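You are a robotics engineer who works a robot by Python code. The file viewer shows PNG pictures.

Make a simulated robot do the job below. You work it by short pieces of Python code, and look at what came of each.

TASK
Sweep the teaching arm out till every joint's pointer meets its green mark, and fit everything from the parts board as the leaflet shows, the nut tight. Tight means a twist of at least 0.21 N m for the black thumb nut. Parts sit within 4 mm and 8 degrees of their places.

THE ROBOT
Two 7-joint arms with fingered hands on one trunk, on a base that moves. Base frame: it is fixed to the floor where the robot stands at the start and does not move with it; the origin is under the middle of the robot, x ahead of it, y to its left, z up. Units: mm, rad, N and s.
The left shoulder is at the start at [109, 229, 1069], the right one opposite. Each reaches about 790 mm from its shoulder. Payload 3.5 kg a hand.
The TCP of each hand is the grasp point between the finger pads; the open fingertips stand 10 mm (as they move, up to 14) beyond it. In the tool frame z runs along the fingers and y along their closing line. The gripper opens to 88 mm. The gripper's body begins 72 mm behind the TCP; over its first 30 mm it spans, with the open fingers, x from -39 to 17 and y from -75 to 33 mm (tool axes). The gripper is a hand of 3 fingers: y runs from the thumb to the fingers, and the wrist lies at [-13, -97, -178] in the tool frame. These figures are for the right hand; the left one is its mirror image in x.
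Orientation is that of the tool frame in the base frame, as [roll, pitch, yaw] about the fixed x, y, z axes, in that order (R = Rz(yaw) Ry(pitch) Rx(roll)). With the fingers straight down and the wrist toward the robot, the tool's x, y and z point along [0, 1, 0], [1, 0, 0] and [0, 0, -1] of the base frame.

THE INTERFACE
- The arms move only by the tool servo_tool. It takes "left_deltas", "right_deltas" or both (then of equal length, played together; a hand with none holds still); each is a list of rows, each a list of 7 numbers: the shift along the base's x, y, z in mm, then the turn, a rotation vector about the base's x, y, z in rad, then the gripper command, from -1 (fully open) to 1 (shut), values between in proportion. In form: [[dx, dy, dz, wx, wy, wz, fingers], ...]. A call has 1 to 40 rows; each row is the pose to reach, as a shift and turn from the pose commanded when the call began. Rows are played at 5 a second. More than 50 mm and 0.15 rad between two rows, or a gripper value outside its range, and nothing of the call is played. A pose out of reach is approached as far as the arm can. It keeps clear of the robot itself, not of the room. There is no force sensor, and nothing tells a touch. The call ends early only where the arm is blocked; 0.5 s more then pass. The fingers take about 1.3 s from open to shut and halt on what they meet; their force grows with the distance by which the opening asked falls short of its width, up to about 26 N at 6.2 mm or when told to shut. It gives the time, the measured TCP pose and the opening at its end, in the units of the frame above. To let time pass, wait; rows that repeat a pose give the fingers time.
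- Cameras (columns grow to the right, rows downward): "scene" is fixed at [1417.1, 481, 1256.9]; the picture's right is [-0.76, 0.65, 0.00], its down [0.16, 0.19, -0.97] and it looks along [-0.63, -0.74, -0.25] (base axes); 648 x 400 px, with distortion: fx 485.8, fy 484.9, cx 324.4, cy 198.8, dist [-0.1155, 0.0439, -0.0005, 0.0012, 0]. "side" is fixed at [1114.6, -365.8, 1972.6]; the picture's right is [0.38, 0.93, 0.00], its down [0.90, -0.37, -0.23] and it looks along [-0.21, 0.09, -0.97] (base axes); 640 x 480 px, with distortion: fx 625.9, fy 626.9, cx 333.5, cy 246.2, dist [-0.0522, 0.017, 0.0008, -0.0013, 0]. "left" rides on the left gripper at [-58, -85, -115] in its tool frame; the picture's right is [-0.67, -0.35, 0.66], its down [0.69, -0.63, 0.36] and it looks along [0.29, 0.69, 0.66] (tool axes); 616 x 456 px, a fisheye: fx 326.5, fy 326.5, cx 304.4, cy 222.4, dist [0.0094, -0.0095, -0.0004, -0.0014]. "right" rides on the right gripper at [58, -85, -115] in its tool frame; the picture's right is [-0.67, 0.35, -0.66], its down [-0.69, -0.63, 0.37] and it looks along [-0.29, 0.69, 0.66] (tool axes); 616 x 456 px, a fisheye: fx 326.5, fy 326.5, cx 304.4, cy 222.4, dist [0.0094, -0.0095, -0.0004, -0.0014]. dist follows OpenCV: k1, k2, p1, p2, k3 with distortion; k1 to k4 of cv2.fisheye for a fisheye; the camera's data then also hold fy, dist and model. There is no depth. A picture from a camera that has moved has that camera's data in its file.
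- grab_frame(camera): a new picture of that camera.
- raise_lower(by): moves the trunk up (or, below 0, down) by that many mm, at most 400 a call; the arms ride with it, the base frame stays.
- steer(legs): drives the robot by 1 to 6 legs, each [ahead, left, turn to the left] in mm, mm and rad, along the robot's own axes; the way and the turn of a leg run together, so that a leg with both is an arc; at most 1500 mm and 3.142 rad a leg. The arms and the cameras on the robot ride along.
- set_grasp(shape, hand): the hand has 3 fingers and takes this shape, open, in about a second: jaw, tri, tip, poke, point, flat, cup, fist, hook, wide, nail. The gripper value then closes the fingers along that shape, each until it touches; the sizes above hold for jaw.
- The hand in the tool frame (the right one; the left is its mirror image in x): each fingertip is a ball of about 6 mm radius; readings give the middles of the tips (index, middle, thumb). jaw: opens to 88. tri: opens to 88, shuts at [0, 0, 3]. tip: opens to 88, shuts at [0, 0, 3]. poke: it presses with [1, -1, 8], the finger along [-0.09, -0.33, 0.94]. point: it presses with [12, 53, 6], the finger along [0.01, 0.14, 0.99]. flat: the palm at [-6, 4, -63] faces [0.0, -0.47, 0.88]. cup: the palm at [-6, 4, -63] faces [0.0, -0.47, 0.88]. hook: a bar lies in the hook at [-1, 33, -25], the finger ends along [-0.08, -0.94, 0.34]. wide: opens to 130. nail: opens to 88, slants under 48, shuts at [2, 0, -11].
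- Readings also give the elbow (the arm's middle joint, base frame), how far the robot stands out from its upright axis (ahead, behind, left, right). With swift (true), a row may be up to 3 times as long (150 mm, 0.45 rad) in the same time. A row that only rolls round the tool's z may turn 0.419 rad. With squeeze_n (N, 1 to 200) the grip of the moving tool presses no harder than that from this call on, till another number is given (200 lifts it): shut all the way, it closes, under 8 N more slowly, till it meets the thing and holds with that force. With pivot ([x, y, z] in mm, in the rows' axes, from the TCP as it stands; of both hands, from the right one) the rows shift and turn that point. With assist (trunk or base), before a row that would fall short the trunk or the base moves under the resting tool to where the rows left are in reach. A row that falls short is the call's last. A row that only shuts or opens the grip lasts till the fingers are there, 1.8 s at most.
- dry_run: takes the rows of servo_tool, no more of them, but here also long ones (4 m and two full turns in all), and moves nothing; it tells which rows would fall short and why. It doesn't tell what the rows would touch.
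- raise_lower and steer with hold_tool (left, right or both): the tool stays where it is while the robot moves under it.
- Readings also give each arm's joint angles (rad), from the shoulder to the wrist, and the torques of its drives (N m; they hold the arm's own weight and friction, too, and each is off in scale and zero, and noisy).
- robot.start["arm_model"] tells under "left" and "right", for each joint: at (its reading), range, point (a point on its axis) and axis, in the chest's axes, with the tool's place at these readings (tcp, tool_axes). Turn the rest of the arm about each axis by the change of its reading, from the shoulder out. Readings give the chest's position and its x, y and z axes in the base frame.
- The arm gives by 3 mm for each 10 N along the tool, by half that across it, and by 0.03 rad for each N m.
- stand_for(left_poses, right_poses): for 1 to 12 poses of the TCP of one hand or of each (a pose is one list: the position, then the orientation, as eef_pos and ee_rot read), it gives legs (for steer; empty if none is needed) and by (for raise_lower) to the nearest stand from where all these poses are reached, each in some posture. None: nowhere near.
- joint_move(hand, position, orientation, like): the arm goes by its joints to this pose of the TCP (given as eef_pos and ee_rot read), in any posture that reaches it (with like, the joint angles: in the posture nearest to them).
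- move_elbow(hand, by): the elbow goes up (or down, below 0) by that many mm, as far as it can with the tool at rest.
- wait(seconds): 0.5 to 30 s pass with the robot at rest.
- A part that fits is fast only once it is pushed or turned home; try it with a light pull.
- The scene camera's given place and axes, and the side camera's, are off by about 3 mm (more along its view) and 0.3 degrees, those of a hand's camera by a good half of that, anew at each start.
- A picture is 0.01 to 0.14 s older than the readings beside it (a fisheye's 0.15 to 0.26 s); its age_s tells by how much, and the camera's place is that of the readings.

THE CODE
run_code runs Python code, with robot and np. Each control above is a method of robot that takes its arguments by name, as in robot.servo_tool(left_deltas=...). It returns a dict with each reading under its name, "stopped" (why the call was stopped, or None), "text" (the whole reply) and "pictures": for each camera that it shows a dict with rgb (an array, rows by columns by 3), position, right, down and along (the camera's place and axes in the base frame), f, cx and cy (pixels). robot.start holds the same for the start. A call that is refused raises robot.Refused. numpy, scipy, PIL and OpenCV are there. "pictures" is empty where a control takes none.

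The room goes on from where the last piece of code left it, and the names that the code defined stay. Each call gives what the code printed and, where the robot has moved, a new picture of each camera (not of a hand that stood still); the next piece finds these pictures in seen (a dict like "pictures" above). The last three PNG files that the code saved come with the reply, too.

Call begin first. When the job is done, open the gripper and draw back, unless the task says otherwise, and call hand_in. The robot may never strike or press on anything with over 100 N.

Request:
begin()

```text
The code runs in /workdir/runs/start0.
time: 0.0
left_eef_pos: [446.8, -42.8, 1139.2]
left_ee_rot: [3.142, 0.001, 1.571]
left_grip_width: 87.4
left_shape: jaw
left_fingertips: [[-5.2, 49.2, 2.1], [9.4, 50.0, 2.1], [-0.1, -50.3, 0.6]]
left_joint angles: [2.606, 0.749, -1.412, 1.707, 2.358, -1.929, 2.149]
left_joint torques: [12.68, 4.74, 3.69, -4.95, -0.21, -0.11, 0.01]
left_elbow: [318.1, 257.3, 1286.6]
right_eef_pos: [309.9, -435.7, 1211.0]
right_ee_rot: [-3.141, -0.001, 1.572]
right_grip_width: 87.6
right_shape: jaw
right_fingertips: [[5.2, 49.4, 2.3], [-9.8, 50.1, 3.1], [0.2, -50.4, 1.5]]
right_joint angles: [-0.305, 1.798, 1.77, 1.73, -2.609, 2.873, 2.274]
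right_joint torques: [1.51, 8.41, 2.82, -1.18, -0.1, -0.19, -0.02]
right_elbow: [108.3, -530.0, 1133.9]
trunk travel left (down, up): [-133.0, 322.0]
robot x, y, heading: [1.1, 0.5, -0.0]
stands out: [510.0, 237.0, 310.0, 591.0]
chest position: [54.0, -1.7, 1046.9]
chest axes: [[0.9623, 0.0005, -0.2721], [0.0, 1.0, 0.0017], [0.2721, -0.0016, 0.9623]]
at 0 s; pictures: scene, right, left, side
```

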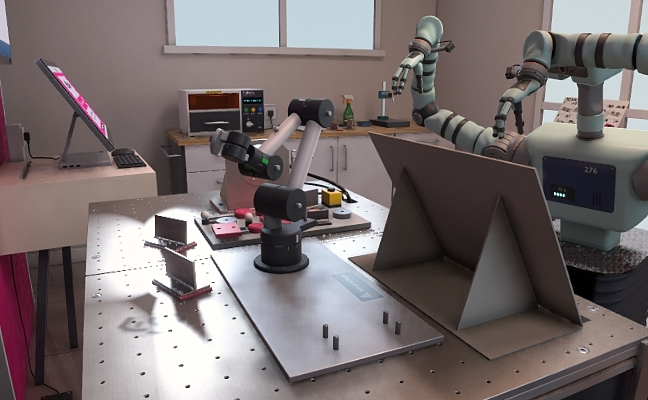

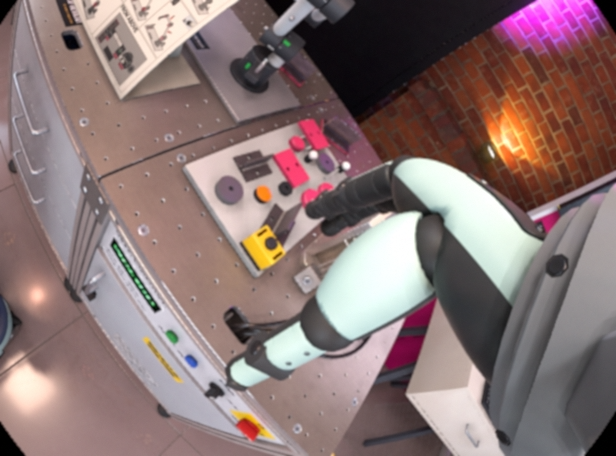

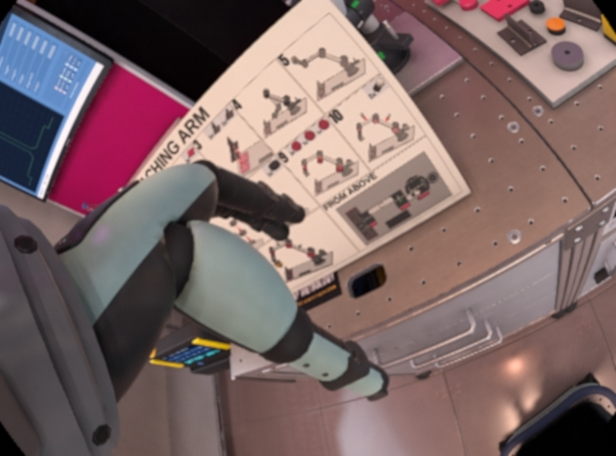

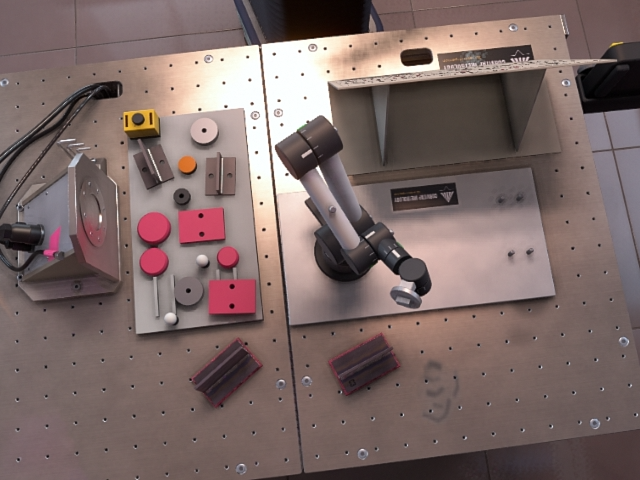

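```python
import cv2, os, json
from PIL import Image
print(os.getcwd(), os.listdir('.'))
st=robot.start
print(st.keys())
print(st['arm_model'])
for k,v in st['pictures'].items():
    print(k,{a:(b if a!='rgb' else b.shape) for a,b in v.items()})
def save(img,name,box=None,s=3):
    if isinstance(img,dict): img=img['rgb']
    if box is not None:
        img=img[box[1]:box[3],box[0]:box[2]]
    img=cv2.resize(img,None,fx=s,fy=s,interpolation=cv2.INTER_CUBIC)
    Image.fromarray(img).save(name)
P=st['pictures']
save(P['side'],'a.png',(100,80,320,350),4)
save(P['left'],'b.png',(120,0,480,320),4)
save(P['scene'],'c.png',(130,80,460,390),4)
```

```text
/workdir/runs/start0 ['now.json', '.link', '.new', '.mark', '.shown', 'printed.txt', 'pics']
dict_keys(['stopped', 'text', 'time', 'left_eef_pos', 'left_ee_rot', 'left_grip_width', 'left_shape', 'left_fingertips', 'left_joint angles', 'left_joint torques', 'left_elbow', 'right_eef_pos', 'right_ee_rot', 'right_grip_width', 'right_shape', 'right_fingertips', 'right_joint angles', 'right_joint torques', 'right_elbow', 'trunk travel left (down, up)', 'robot x, y, heading', 'stands out', 'chest position', 'chest axes', 'pictures', 'arm_model'])
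{'left': {'at': [2.6049, 0.7491, -1.41145, 1.70746, 2.35846, -1.92876, 2.14815], 'range': [[-1.15192, 2.96706], [-0.40143, 2.56563], [-2.56563, 2.56563], [0.03491, 2.51327], [-2.86234, 2.86234], [-2.86234, 2.86234], [-3.00197, 3.00197]], 'point': [[36.7, 174.8, 0.3], [46.8, 231.3, 35.6], [88.1, 248.2, 114.1], [187.1, 259.2, 302.1], [202.2, 169.4, 332.1], [205.8, -24.8, 341.5], [249.7, -24.9, 308.3]], 'axis': [[0.0005, -0.9558, -0.294], [-0.861, -0.1499, 0.4861], [-0.458, -0.1872, -0.869], [0.8852, -0.0061, -0.4652], [-0.0186, 0.9987, -0.0485], [-0.8366, 0.4718, -0.2786], [-0.7977, 0.0019, 0.6031]], 'slides': [False, False, False, False, False, False, False], 'tcp': [347.7, -37.9, 197.1], 'tool_axes': [[0.0, 1.0, -0.003], [0.9617, 0.0008, 0.2741], [0.2741, -0.0029, -0.9617]]}, 'right': {'at': [-0.30456, 1.79839, 1.77046, 1.72892, -2.60979, 2.87316, 2.27434], 'range': [[-1.15192, 2.96706], [-0.40143, 2.56563], [-2.56563, 2.56563], [0.03491, 2.51327], [-2.86234, 2.86234], [-2.86234, 2.86234], [-3.00197, 3.00197]], 'point': [[36.5, -171.3, 0.8], [30.5, -238.4, 1.8], [28.4, -326.3, 22.6], [26.6, -524.8, 99.1], [35.8, -517.0, 194.3], [56.0, -443.7, 373.2], [99.8, -443.7, 340.0]], 'axis': [[-0.0013, -0.9549, 0.2971], [-0.9548, 0.0895, 0.2835], [-0.0228, -0.9728, 0.2303], [-0.9946, 0.0454, 0.0933], [0.1035, 0.3772, 0.9203], [0.797, 0.5609, 0.2239], [0.7977, -0.0011, -0.603]], 'slides': [False, False, False, False, False, False, False], 'tcp': [197.9, -431.3, 228.7], 'tool_axes': [[-0.0003, 1.0, -0.0022], [0.9617, 0.0009, 0.2742], [0.2742, -0.0021, -0.9617]]}}
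scene {'position': array([1417.1,  481. , 1256.9]), 'right': array([-0.7607,  0.6491,  0.    ]), 'down': array([ 0.1634,  0.1914, -0.9678]), 'along': array([-0.6283, -0.7362, -0.2517]), 'f': 485.8, 'cx': 324.4, 'cy': 198.8, 'fy': 484.9, 'dist': array([-0.1155,  0.0439, -0.0005,  0.0012,  0.    ]), 'model': 'radial', 'age_s': 0.059, 'rgb': (400, 648, 3)}
right {'position': array([ 225.9, -377.6, 1326.6]), 'right': array([ 0.3495, -0.6701,  0.6548]), 'down': array([-0.6296, -0.6855, -0.3656]), 'along': array([ 0.6939, -0.2845, -0.6614]), 'f': 326.5, 'cx': 304.4, 'cy': 222.4, 'fy': 326.5, 'dist': array([ 0.0094, -0.0095, -0.0004, -0.0014]), 'model': 'fisheye', 'age_s': 0.182, 'rgb': (456, 616, 3)}
left {'position': array([ 361.1, -100.6, 1254.9]), 'right': array([-0.3487, -0.67  , -0.6554]), 'down': array([-0.6304,  0.6851, -0.365 ]), 'along': array([ 0.6936,  0.2859, -0.6613]), 'f': 326.5, 'cx': 304.4, 'cy': 222.4, 'fy': 326.5, 'dist': array([ 0.0094, -0.0095, -0.0004, -0.0014]), 'model': 'fisheye', 'age_s': 0.181, 'rgb': (456, 616, 3)}
side {'position': array([1114.6, -365.8, 1972.6]), 'right': array([0.3755, 0.9268, 0.    ]), 'down': array([ 0.9028, -0.3657, -0.2263]), 'along': array([-0.2098,  0.085 , -0.9741]), 'f': 625.9, 'cx': 333.5, 'cy': 246.2, 'fy': 626.9, 'dist': array([-0.0522,  0.017 ,  0.0008, -0.0013,  0.    ]), 'model': 'radial', 'age_s': 0.09, 'rgb': (480, 640, 3)}
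at 0 s; pictures: a.png, b.png, c.png
```

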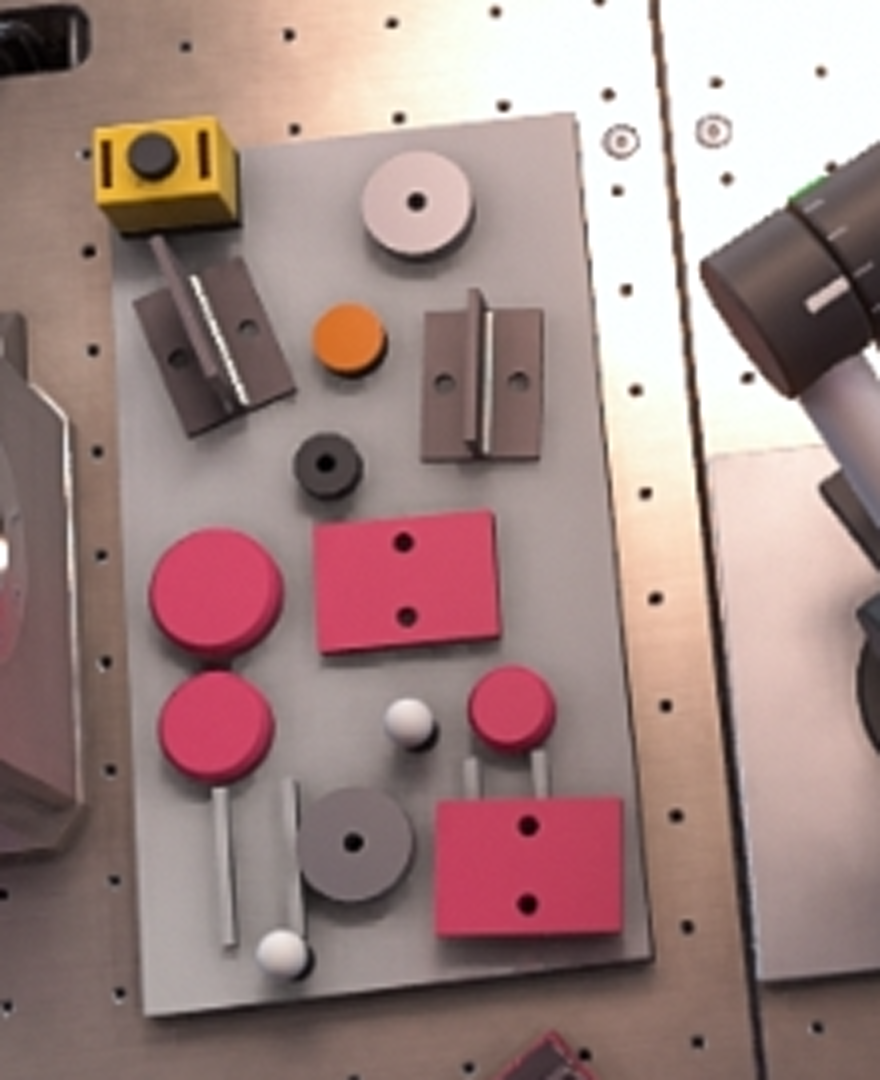

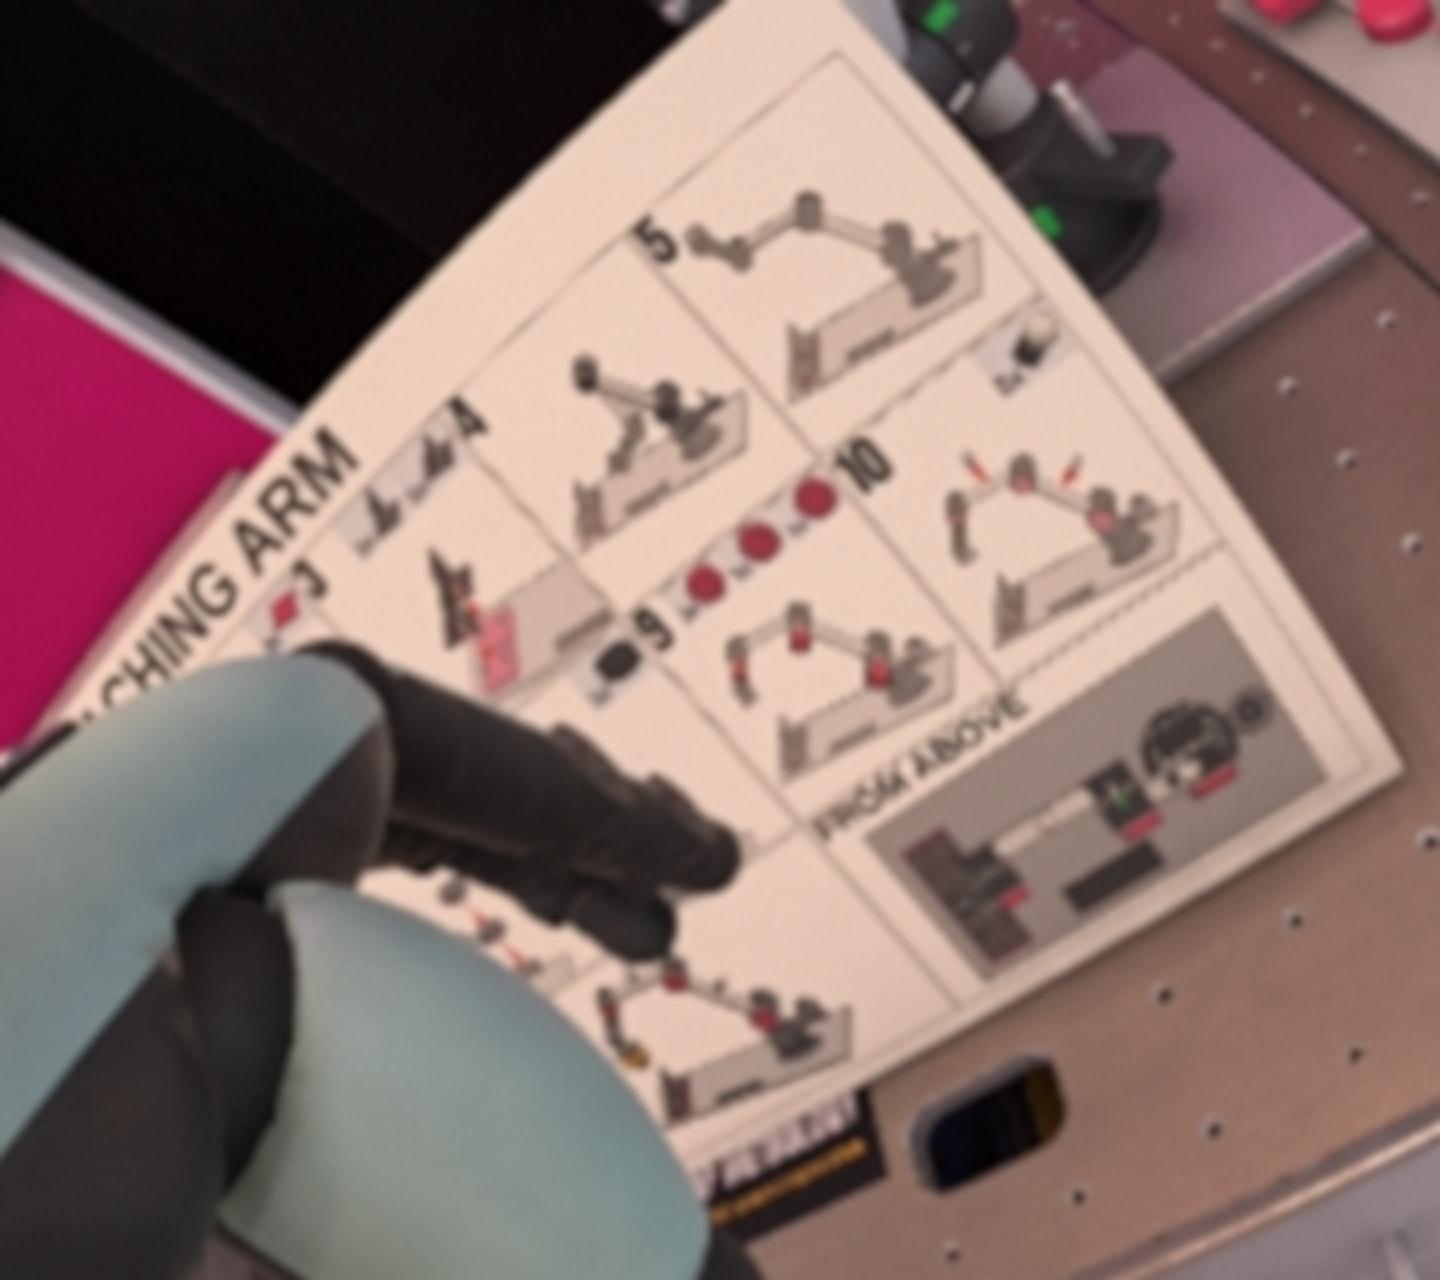

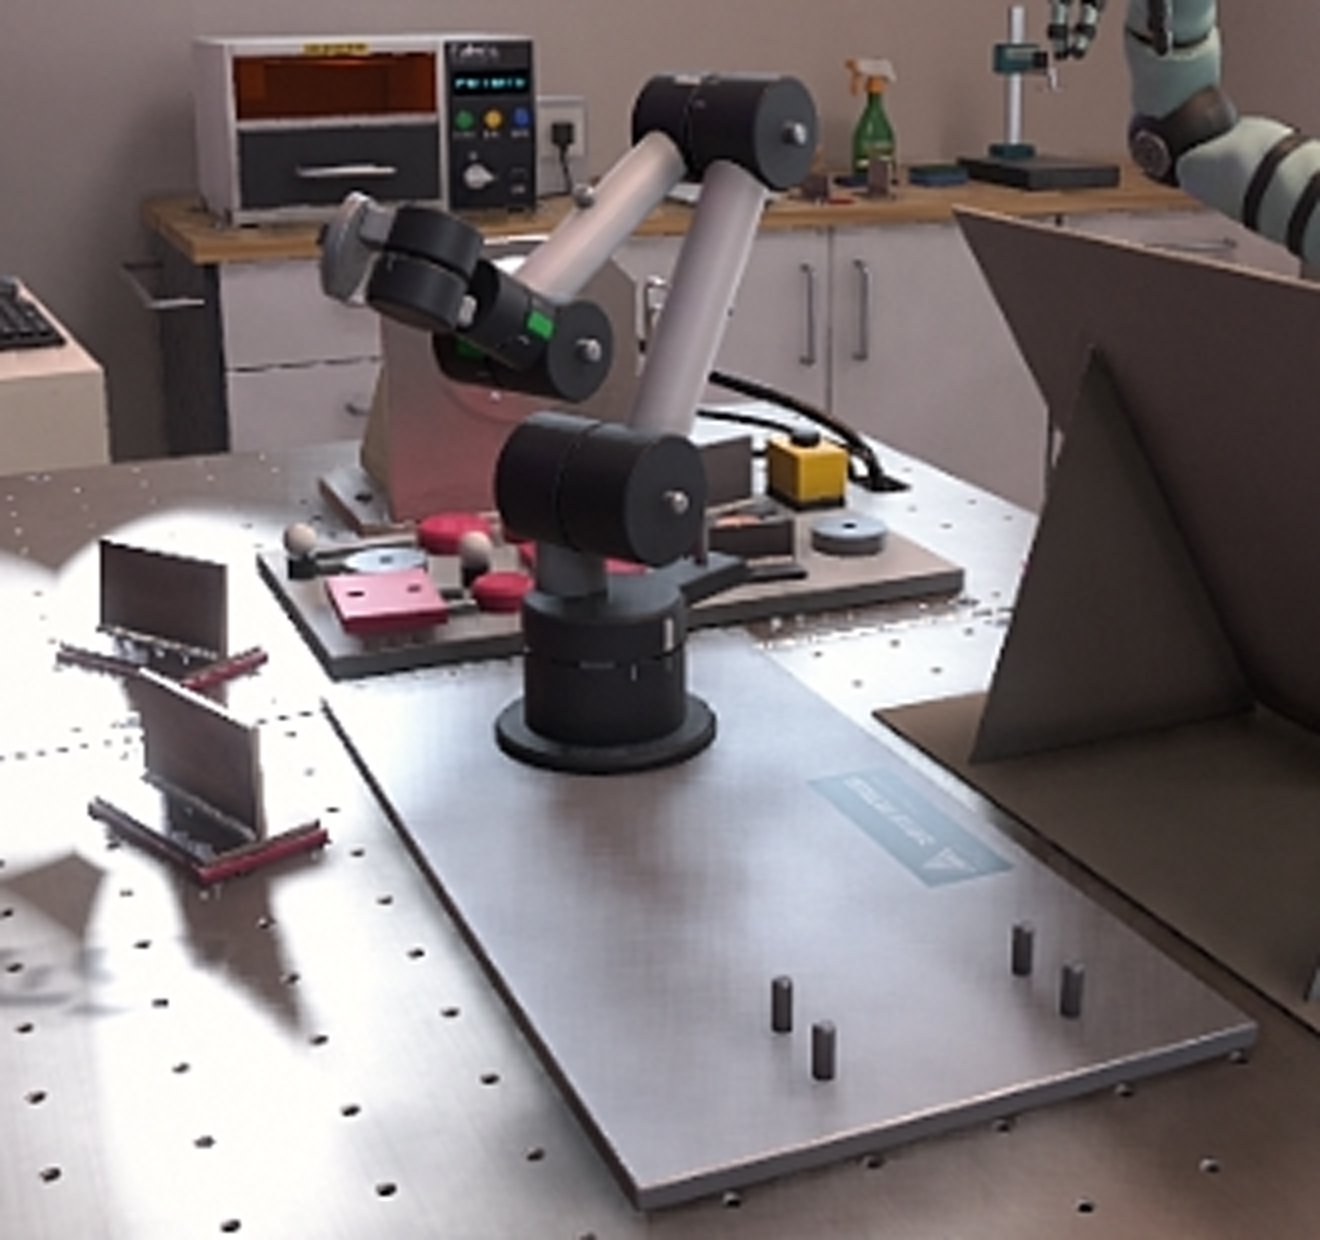

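```python
from scipy.spatial.transform import Rotation as Rot
np.set_printoptions(precision=2,suppress=True,linewidth=160)
def KD(c):
    K=np.array([[c['f'],0,c['cx']],[0,c.get('fy',c['f']),c['cy']],[0,0,1.]])
    return K,np.array(c['dist'],float)
def Rc(c):
    M=np.array([c['right'],c['down'],c['along']],float).T
    u,s,vt=np.linalg.svd(M); return u@vt
def ray(c,uv):
    K,D=KD(c); p=np.array(uv,float).reshape(-1,1,2)
    if c['model']=='fisheye':
        xy=(p.reshape(-1,2)-[K[0,2],K[1,2]])/[K[0,0],K[1,1]]
        td=np.linalg.norm(xy,axis=1); t=td.copy()
        for i in range(10):
            t=td/(1+D[0]*t**2+D[1]*t**4+D[2]*t**6+D[3]*t**8)
        d=np.c_[xy/np.maximum(td,1e-9)[:,None]*np.sin(t)[:,None],np.cos(t)]
    else:
        n=cv2.undistortPoints(p,K,D).reshape(-1,2)
        d=np.c_[n,np.ones(len(n))]; d/=np.linalg.norm(d,axis=1)[:,None]
    d=d@Rc(c).T
    return d[0] if np.ndim(uv)==1 else d
def proj(c,X):
    K,D=KD(c); Y=(np.array(X,float).reshape(-1,3)-c['position'])@Rc(c)
    if c['model']=='fisheye':
        r=np.linalg.norm(Y[:,:2],axis=1); t=np.arctan2(r,Y[:,2])
        td=t*(1+D[0]*t**2+D[1]*t**4+D[2]*t**6+D[3]*t**8)
        uv=Y[:,:2]/np.maximum(r,1e-9)[:,None]*td[:,None]*[K[0,0],K[1,1]]+[K[0,2],K[1,2]]
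    else:
        x=Y[:,0]/Y[:,2]; y=Y[:,1]/Y[:,2]; r2=x*x+y*y
        k=1+D[0]*r2+D[1]*r2**2+D[4]*r2**3
        xd=x*k+2*D[2]*x*y+D[3]*(r2+2*x*x); yd=y*k+D[2]*(r2+2*y*y)+2*D[3]*x*y
        uv=np.c_[xd*K[0,0]+K[0,2],yd*K[1,1]+K[1,2]]
    return uv[0] if np.ndim(X)==1 else uv
def onz(c,uv,z):
    d=ray(c,uv); o=np.array(c['position'])
    if d.ndim==1: return o+d*(z-o[2])/d[2]
    return o+d*((z-o[2])/d[:,2])[:,None]
def tri(*obs):
    A=np.zeros((3,3));b=np.zeros(3)
    for c,uv in obs:
        d=ray(c,uv); M=np.eye(3)-np.outer(d,d); A+=M; b+=M@c['position']
    X=np.linalg.solve(A,b)
    return X,[round(float(np.linalg.norm(proj(c,X)-uv)),1) for c,uv in obs]
S=P['side'];C=P['scene']
print('plate corner',tri((S,(555,295)),(C,(290,378))))
print('plate corner2',tri((S,(533,167)),(C,(444,336))))
print('plate corner3',tri((S,(290,324)),(C,(211,255.5))))
print('leaf top R',tri((S,(330,80)),(C,(368,132))),)
print('leaf top R',tri((S,(330,80)),(P['left'],(312,-10))),)
print('leaf bottom R',tri((P['right'],(121,98)),(P['left'],(471,192))))
print('leaf top L',tri((S,(619,61)),(C,(533,168))),)
print('board corner',tri((S,(263,320)),(C,(213,245))),)
print('board corner',tri((S,(244,108.5)),(C,(371,222))),)
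```

```text
plate corner (array([1110.  ,   56.33,  889.12]), [0.7, 0.9])
plate corner2 (array([882.67, 123.54, 891.52]), [1.1, 1.4])
plate corner3 (array([ 981.88, -393.27,  887.67]), [0.8, 0.7])
leaf top R (array([ 707.92, -207.9 , 1142.98]), [3.1, 2.2])
leaf top R (array([ 709.28, -199.41, 1150.09]), [4.9, 6.4])
leaf bottom R (array([ 568.17, -159.46,  894.89]), [1.4, 2.0])
leaf top L (array([ 834.99,  203.97, 1144.53]), [0.9, 1.1])
board corner (array([ 957.33, -433.15,  893.9 ]), [0.1, 0.1])
board corner (array([ 574.38, -327.36,  894.38]), [0.3, 0.2])
at 0 s; pictures: none, as the robot has not moved
```

```python
last=dict(robot.start)
def R_of(rpy): return Rot.from_euler('xyz',rpy).as_matrix()
def rpy_of(R): return Rot.from_matrix(R).as_euler('xyz')
cmd={h:[np.array(last[h+'_eef_pos'],float),R_of(last[h+'_ee_rot']),-1.0] for h in ('left','right')}
def meas(h): return np.array(last[h+'_eef_pos'],float),R_of(last[h+'_ee_rot'])
def sync(h=None):
    for k in ([h] if h else ['left','right']):
        cmd[k][0],cmd[k][1]=meas(k)
def upd(r):
    global last
    last.update({k:v for k,v in r.items() if k!='pictures'})
    if r.get('stopped'): print('STOPPED:',r['stopped'])
    return r
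def rows_to(h,way,step=30,astep=0.12):
    # way: list of (p,R,g) ; returns absolute list
    p0,R0,g0=cmd[h]; out=[]
    for w in way:
        p=p0 if w[0] is None else np.array(w[0],float); R=R0 if w[1] is None else w[1]; g=g0 if (len(w)<3 or w[2] is None) else w[2]
        rv=Rot.from_matrix(R@R0.T).as_rotvec()
        n=max(1,int(np.ceil(max(np.linalg.norm(p-p0)/step,np.linalg.norm(rv)/astep)-1e-6)))
        for i in range(1,n+1):
            t=i/n
            out.append((p0+(p-p0)*t,Rot.from_rotvec(rv*t).as_matrix()@R0,g))
        p0,R0,g0=p,R,g
    return out
def rel(h,ab):
    p0,R0,_=cmd[h]
    return [[*map(float,p-p0),*map(float,Rot.from_matrix(R@R0.T).as_rotvec()),float(g)] for p,R,g in ab]
def play(h,ab,quiet=False,**kw):
    r=None
    for i in range(0,len(ab),40):
        ch=ab[i:i+40]
        r=upd(robot.servo_tool(**{h+'_deltas':rel(h,ch)},**kw))
        cmd[h]=[ch[-1][0].copy(),ch[-1][1].copy(),ch[-1][2]]
        if r.get('stopped'):
            print(r['text'][:600]); sync(h); break
    p,R=meas(h)
    if not quiet: print(h,'at',p,'err',p-cmd[h][0],'rot err',np.degrees(Rot.from_matrix(R@cmd[h][1].T).as_rotvec()),'w',last[h+'_grip_width'],'t',last['time'])
    return r
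def go(h,p=None,R=None,g=None,step=30,astep=0.12,**kw):
    return play(h,rows_to(h,[(p,R,g)],step,astep),**kw)
def dry(h,way,step=200,astep=0.5):
    r=robot.dry_run(**{h+'_deltas':rel(h,rows_to(h,way,step,astep))}); print(r['text']); return r
def grab(c): 
    return robot.grab_frame(camera=c)['pictures'][c]
def unit(v): v=np.array(v,float); return v/np.linalg.norm(v)
CAMP={'left':np.array([-58,-85,-115.]),'right':np.array([58,-85,-115.])}
def align(a,b,R0):
    # smallest rotation of R0 so that tool vector a goes to world vector b
    a=R0@unit(a); b=unit(b); ax=np.cross(a,b); s=np.linalg.norm(ax)
    return Rot.from_rotvec(ax/max(s,1e-9)*np.arctan2(s,a@b)).as_matrix()@R0
Lo=np.array([568,-159,892.]); Lu=unit([127,410,0]); Lv=unit([141,-44,253]); Lv=unit(Lv-Lu*(Lu@Lv)); Ln=np.cross(Lv,Lu); print(Ln)
def leafpose(u,v,dist,a=(-0.1,0.68,0.72)):
    T=Lo+Lu*u+Lv*v
    R=align(a,-Ln,R_of([np.pi,0,np.pi/2]))
    cp=T+Ln*dist
    return cp-R@CAMP['left'],R
p,R=leafpose(215,150,300); print(p,R,rpy_of(R))
dry('left',[(p,R,None)])
```

```text
[-0.82  0.26  0.5 ]
[ 572.85  134.76 1077.48] [[ 0.11  0.96  0.25]
 [ 0.99 -0.07 -0.15]
 [-0.12  0.26 -0.96]] [2.88 0.12 1.46]
every row is in reach
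left fingertips at the last pose, as now bent (base frame): [[618.0, 128.0, 1091.0], [621.0, 142.0, 1088.0], [523.0, 141.0, 1065.0]]
at 0 s; pictures: scene, side
```

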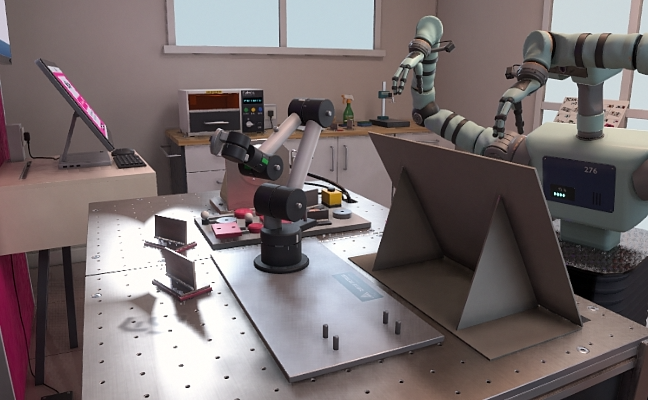

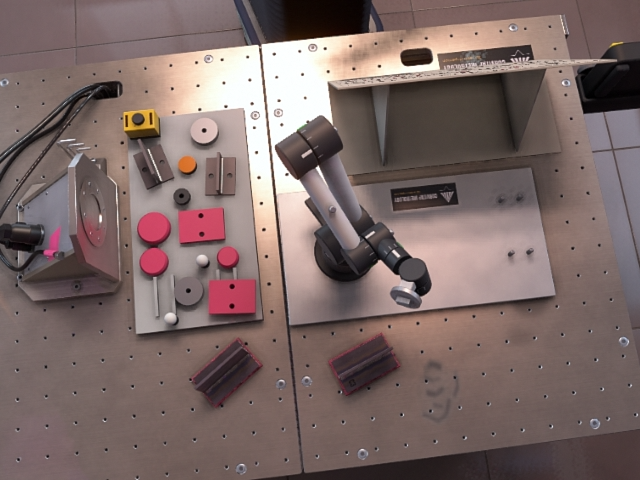

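```python
def planeview(c,O,U,V,u0,u1,v0,v1,s=3):
    us=np.arange(u0,u1,1/s); vs=np.arange(v1,v0,-1/s)
    uu,vv=np.meshgrid(us,vs)
    X=np.array(O)+uu[...,None]*np.array(U)+vv[...,None]*np.array(V)
    uv=proj(c,X.reshape(-1,3)).reshape(*uu.shape,2).astype(np.float32)
    return cv2.remap(c['rgb'],uv[...,0],uv[...,1],cv2.INTER_CUBIC)
p,R=leafpose(215,150,300)
r=go('left',p,R)
c=grab('left')
Image.fromarray(planeview(c,Lo,-Lu,Lv,-450,20,-20,320,3)).save('a.png')
```

```text
left at [ 570.3  138.2 1079.8] err [-2.55  3.44  2.32] rot err [ 0.13 -0.19 -0.14] w 87.4 t 2.9
at 3 s; pictures: scene, left, side, a.png
```

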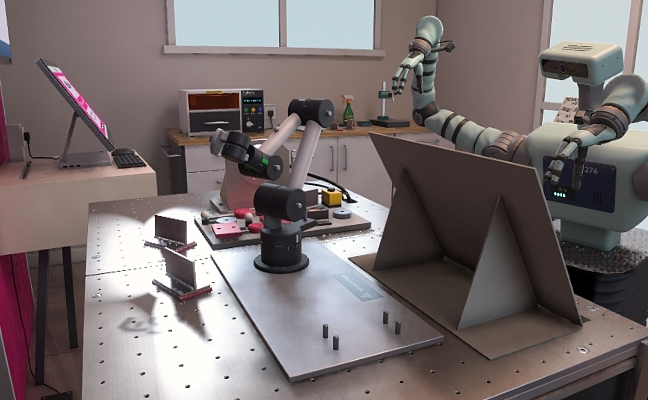

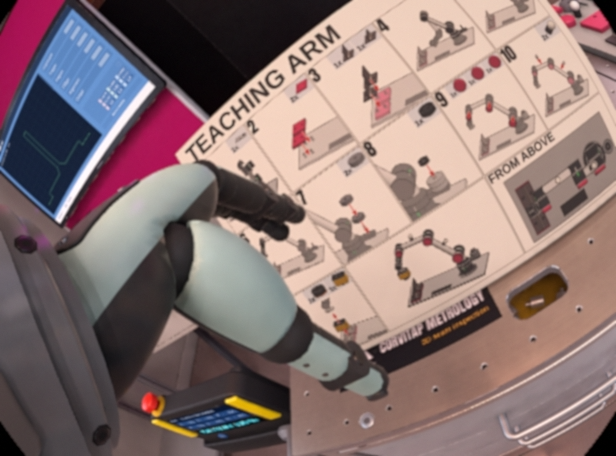

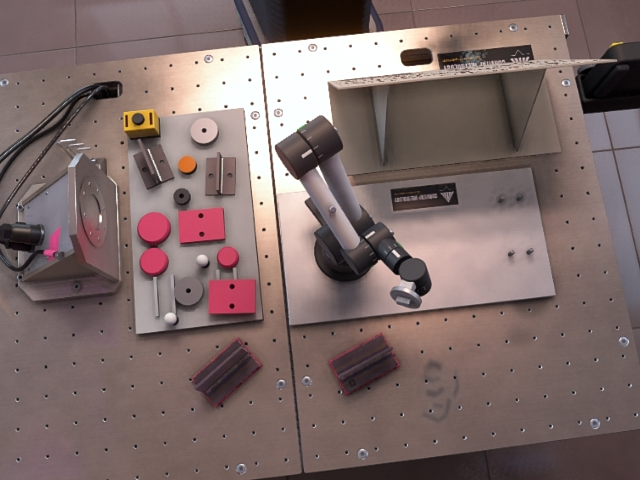

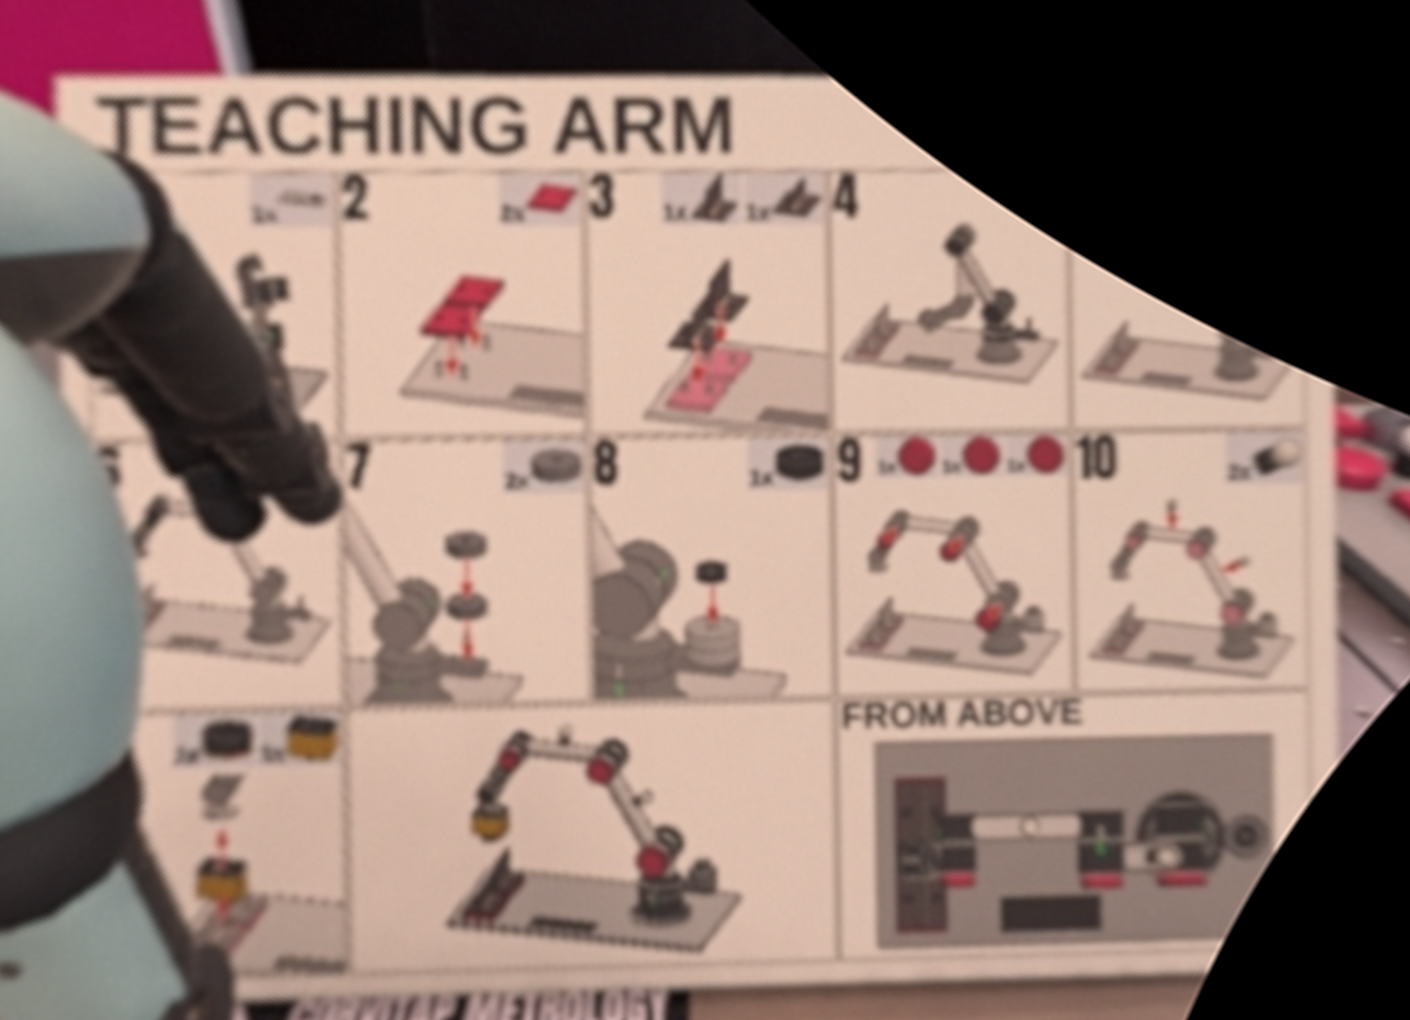

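```python
upd(robot.set_grasp(shape='fist',hand='left'))
print(last['left_fingertips'])
def boxpts(lo,hi): return np.array([[x,y,z] for x in (lo[0],hi[0]) for y in (lo[1],hi[1]) for z in (lo[2],hi[2])],float)
fist=boxpts([-23,-44,-109],[24,35,-10])
leafv={}
for (u,v) in [(375,215),(375,130),(375,75)]:
    p,R=leafpose(u,v,185,a=(-0.2,0.66,0.72))
    W=p+fist@R.T
    print(p,'clear',((W-Lo)@Ln).min(),W[:,2].min())
    r=go('left',p,R)
    if r.get('stopped'): break
    robot.wait(seconds=0.5)
    leafv[u,v]=grab('left')
ims=[planeview(leafv[k],Lo,-Lu,Lv,-k[0]-60,-k[0]+110,k[1]-75,k[1]+60,7) for k in leafv]
for i,im in enumerate(ims): Image.fromarray(im).save('abc'[i]+'.png')
```

```text
[[-4.5, -5.3, -46.5], [8.1, -5.7, -46.1], [-17.9, 16.7, -15.9]]
[ 742.88  263.19 1077.85] clear 36.75459467083919 1073.942700486065
left at [ 741.5  265.5 1079.8] err [-1.38  2.31  1.95] rot err [ 0.    0.2  -0.13] w 0.0 t 6.7
[ 701.95  275.87 1004.45] clear 36.754594670839 1000.5369211809868
left at [ 702.1  278.3 1005.9] err [0.15 2.43 1.45] rot err [-0.06 -0.19 -0.04] w 0.0 t 8.4
[675.46 284.07 956.95] clear 36.75459467083906 953.0390639835834
left at [673.4 286.6 957.9] err [-2.06  2.53  0.95] rot err [ 0.06 -0.08  0.01] w 0.0 t 9.8
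at 10 s; pictures: scene, left, side, a.png, b.png, c.png
```

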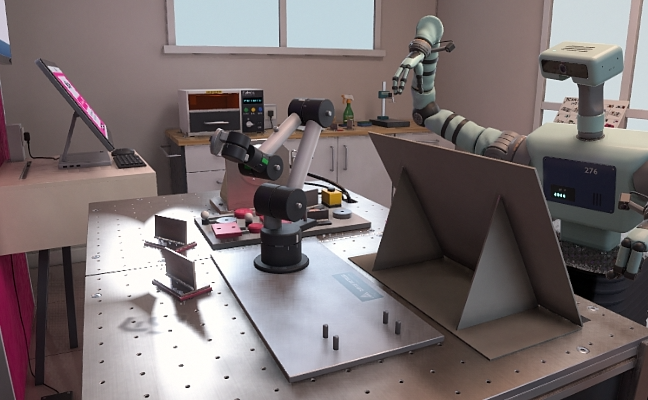

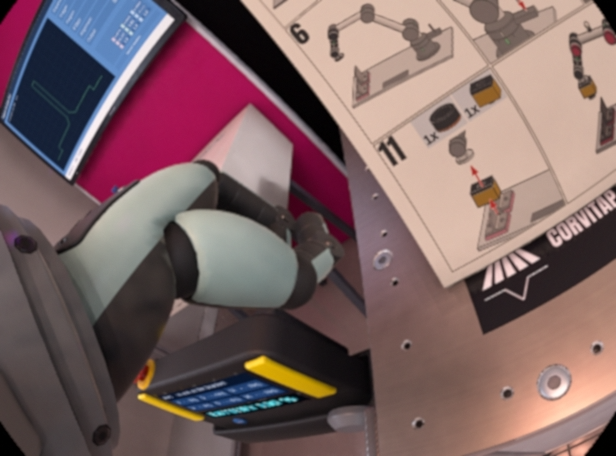

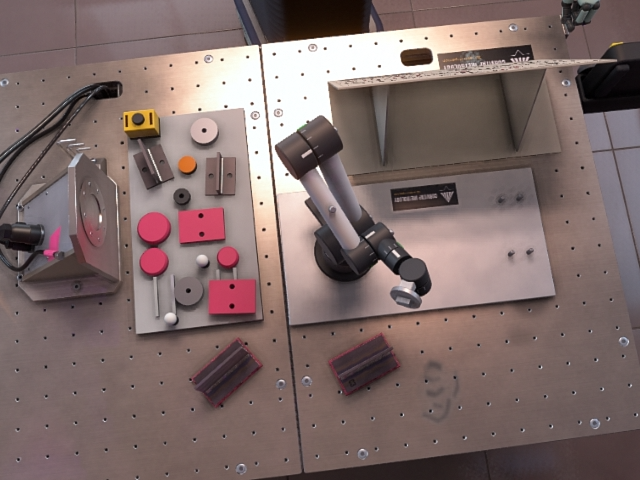

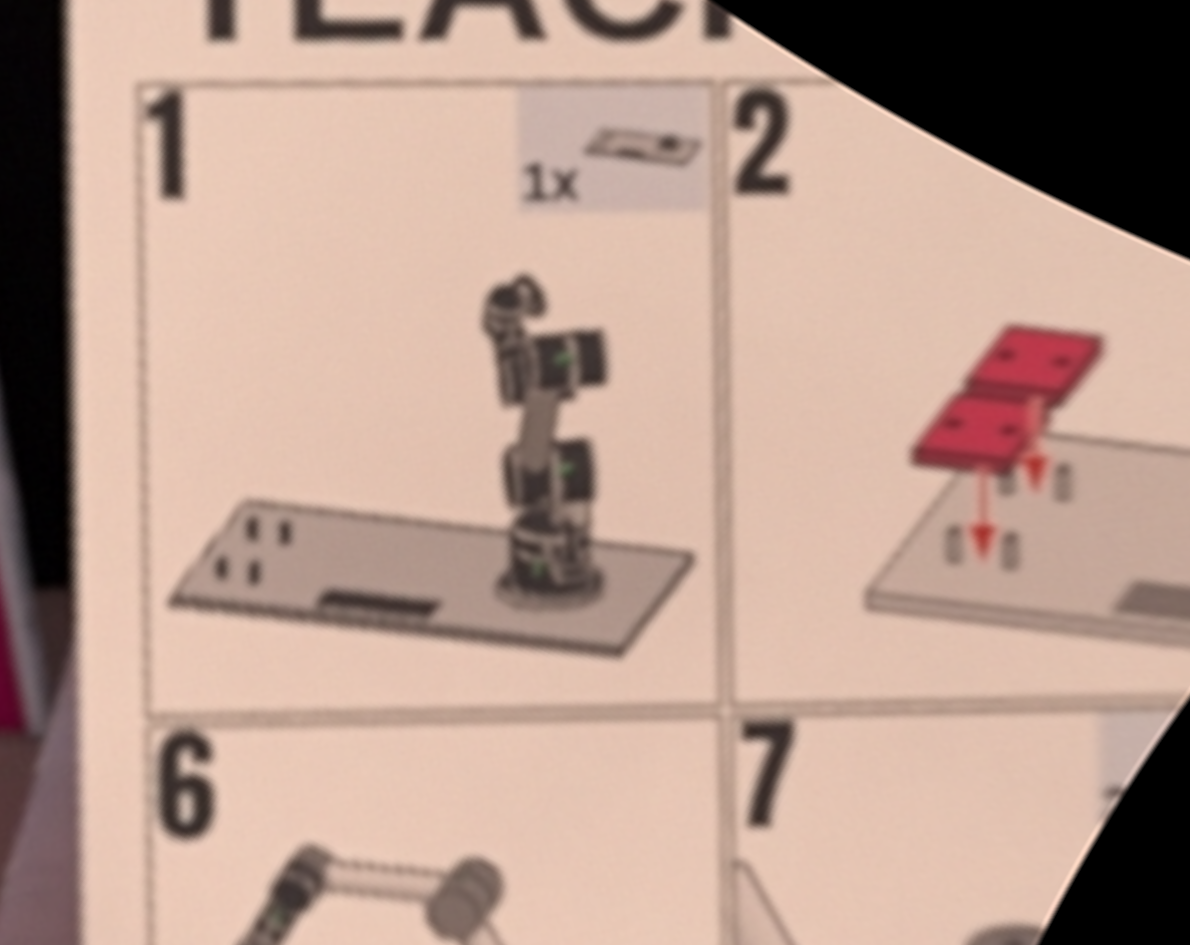

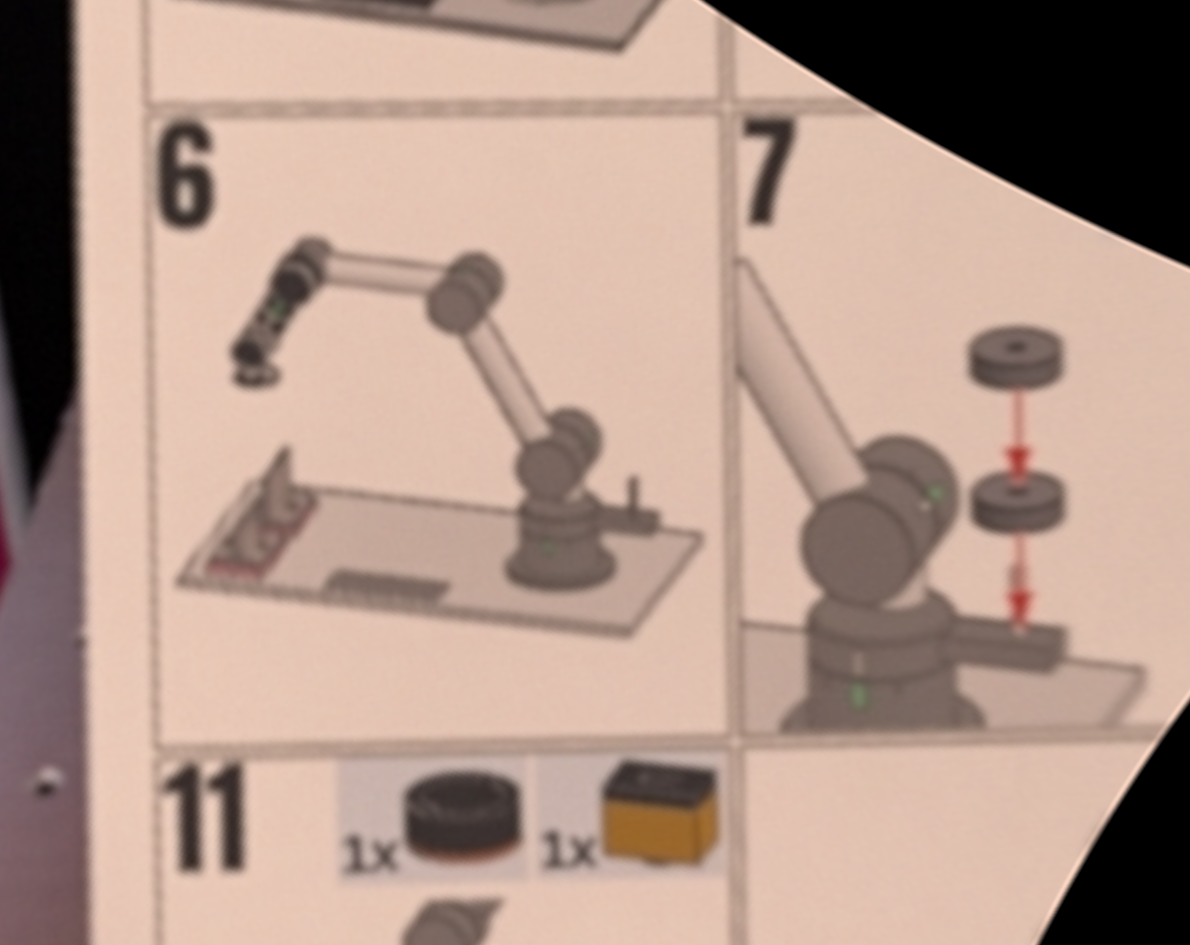

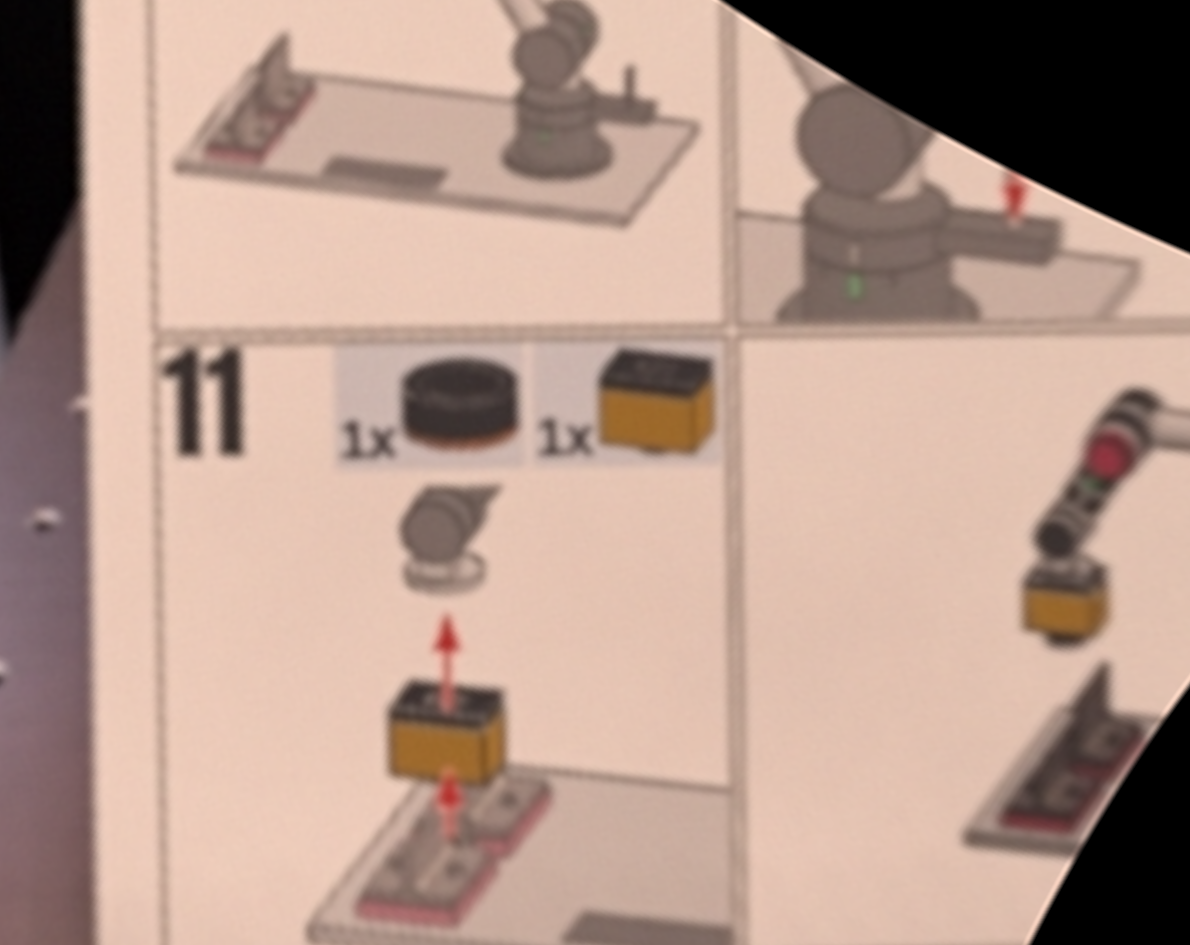

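```python
def readp(keys,dist=175):
    for (u,v) in keys:
        p,R=leafpose(u,v,dist,a=(-0.2,0.66,0.72))
        r=go('left',p,R)
        if r.get('stopped'): break
        robot.wait(seconds=0.5)
        leafv[u,v]=grab('left')
go('left',cmd['left'][0]+Ln*20+[0,0,60])
readp([(293,215),(212,215),(131,215),(50,215)])
def pv(k,du=48,s=8): return planeview(leafv[k],Lo,-Lu,Lv,-k[0]-du,-k[0]+du,k[1]-45,k[1]+50,s)
Image.fromarray(np.hstack([pv((293,215)),pv((212,215))])).save('a.png')
Image.fromarray(np.hstack([pv((131,215)),pv((50,215))])).save('b.png')
```

```text
left at [ 658.7  291.9 1028. ] err [-0.26  2.72  0.97] rot err [-0.   -0.02 -0.17] w 0.0 t 11.2
left at [ 725.6  185.4 1074.9] err [-1.27  3.09  2.09] rot err [-0.   -0.02 -0.17] w 0.0 t 12.8
left at [ 700.5  106.9 1074.6] err [-2.4   1.97  1.79] rot err [0.06 0.09 0.05] w 0.0 t 14.4
left at [ 677.5   30.9 1073.3] err [-1.44  3.34  0.49] rot err [ 0.11 -0.03 -0.05] w 0.0 t 16.0
left at [ 652.9  -48.  1074.8] err [-2.07  1.81  1.99] rot err [0.23 0.03 0.06] w 0.0 t 17.6
at 18 s; pictures: scene, left, side, a.png, b.png
```

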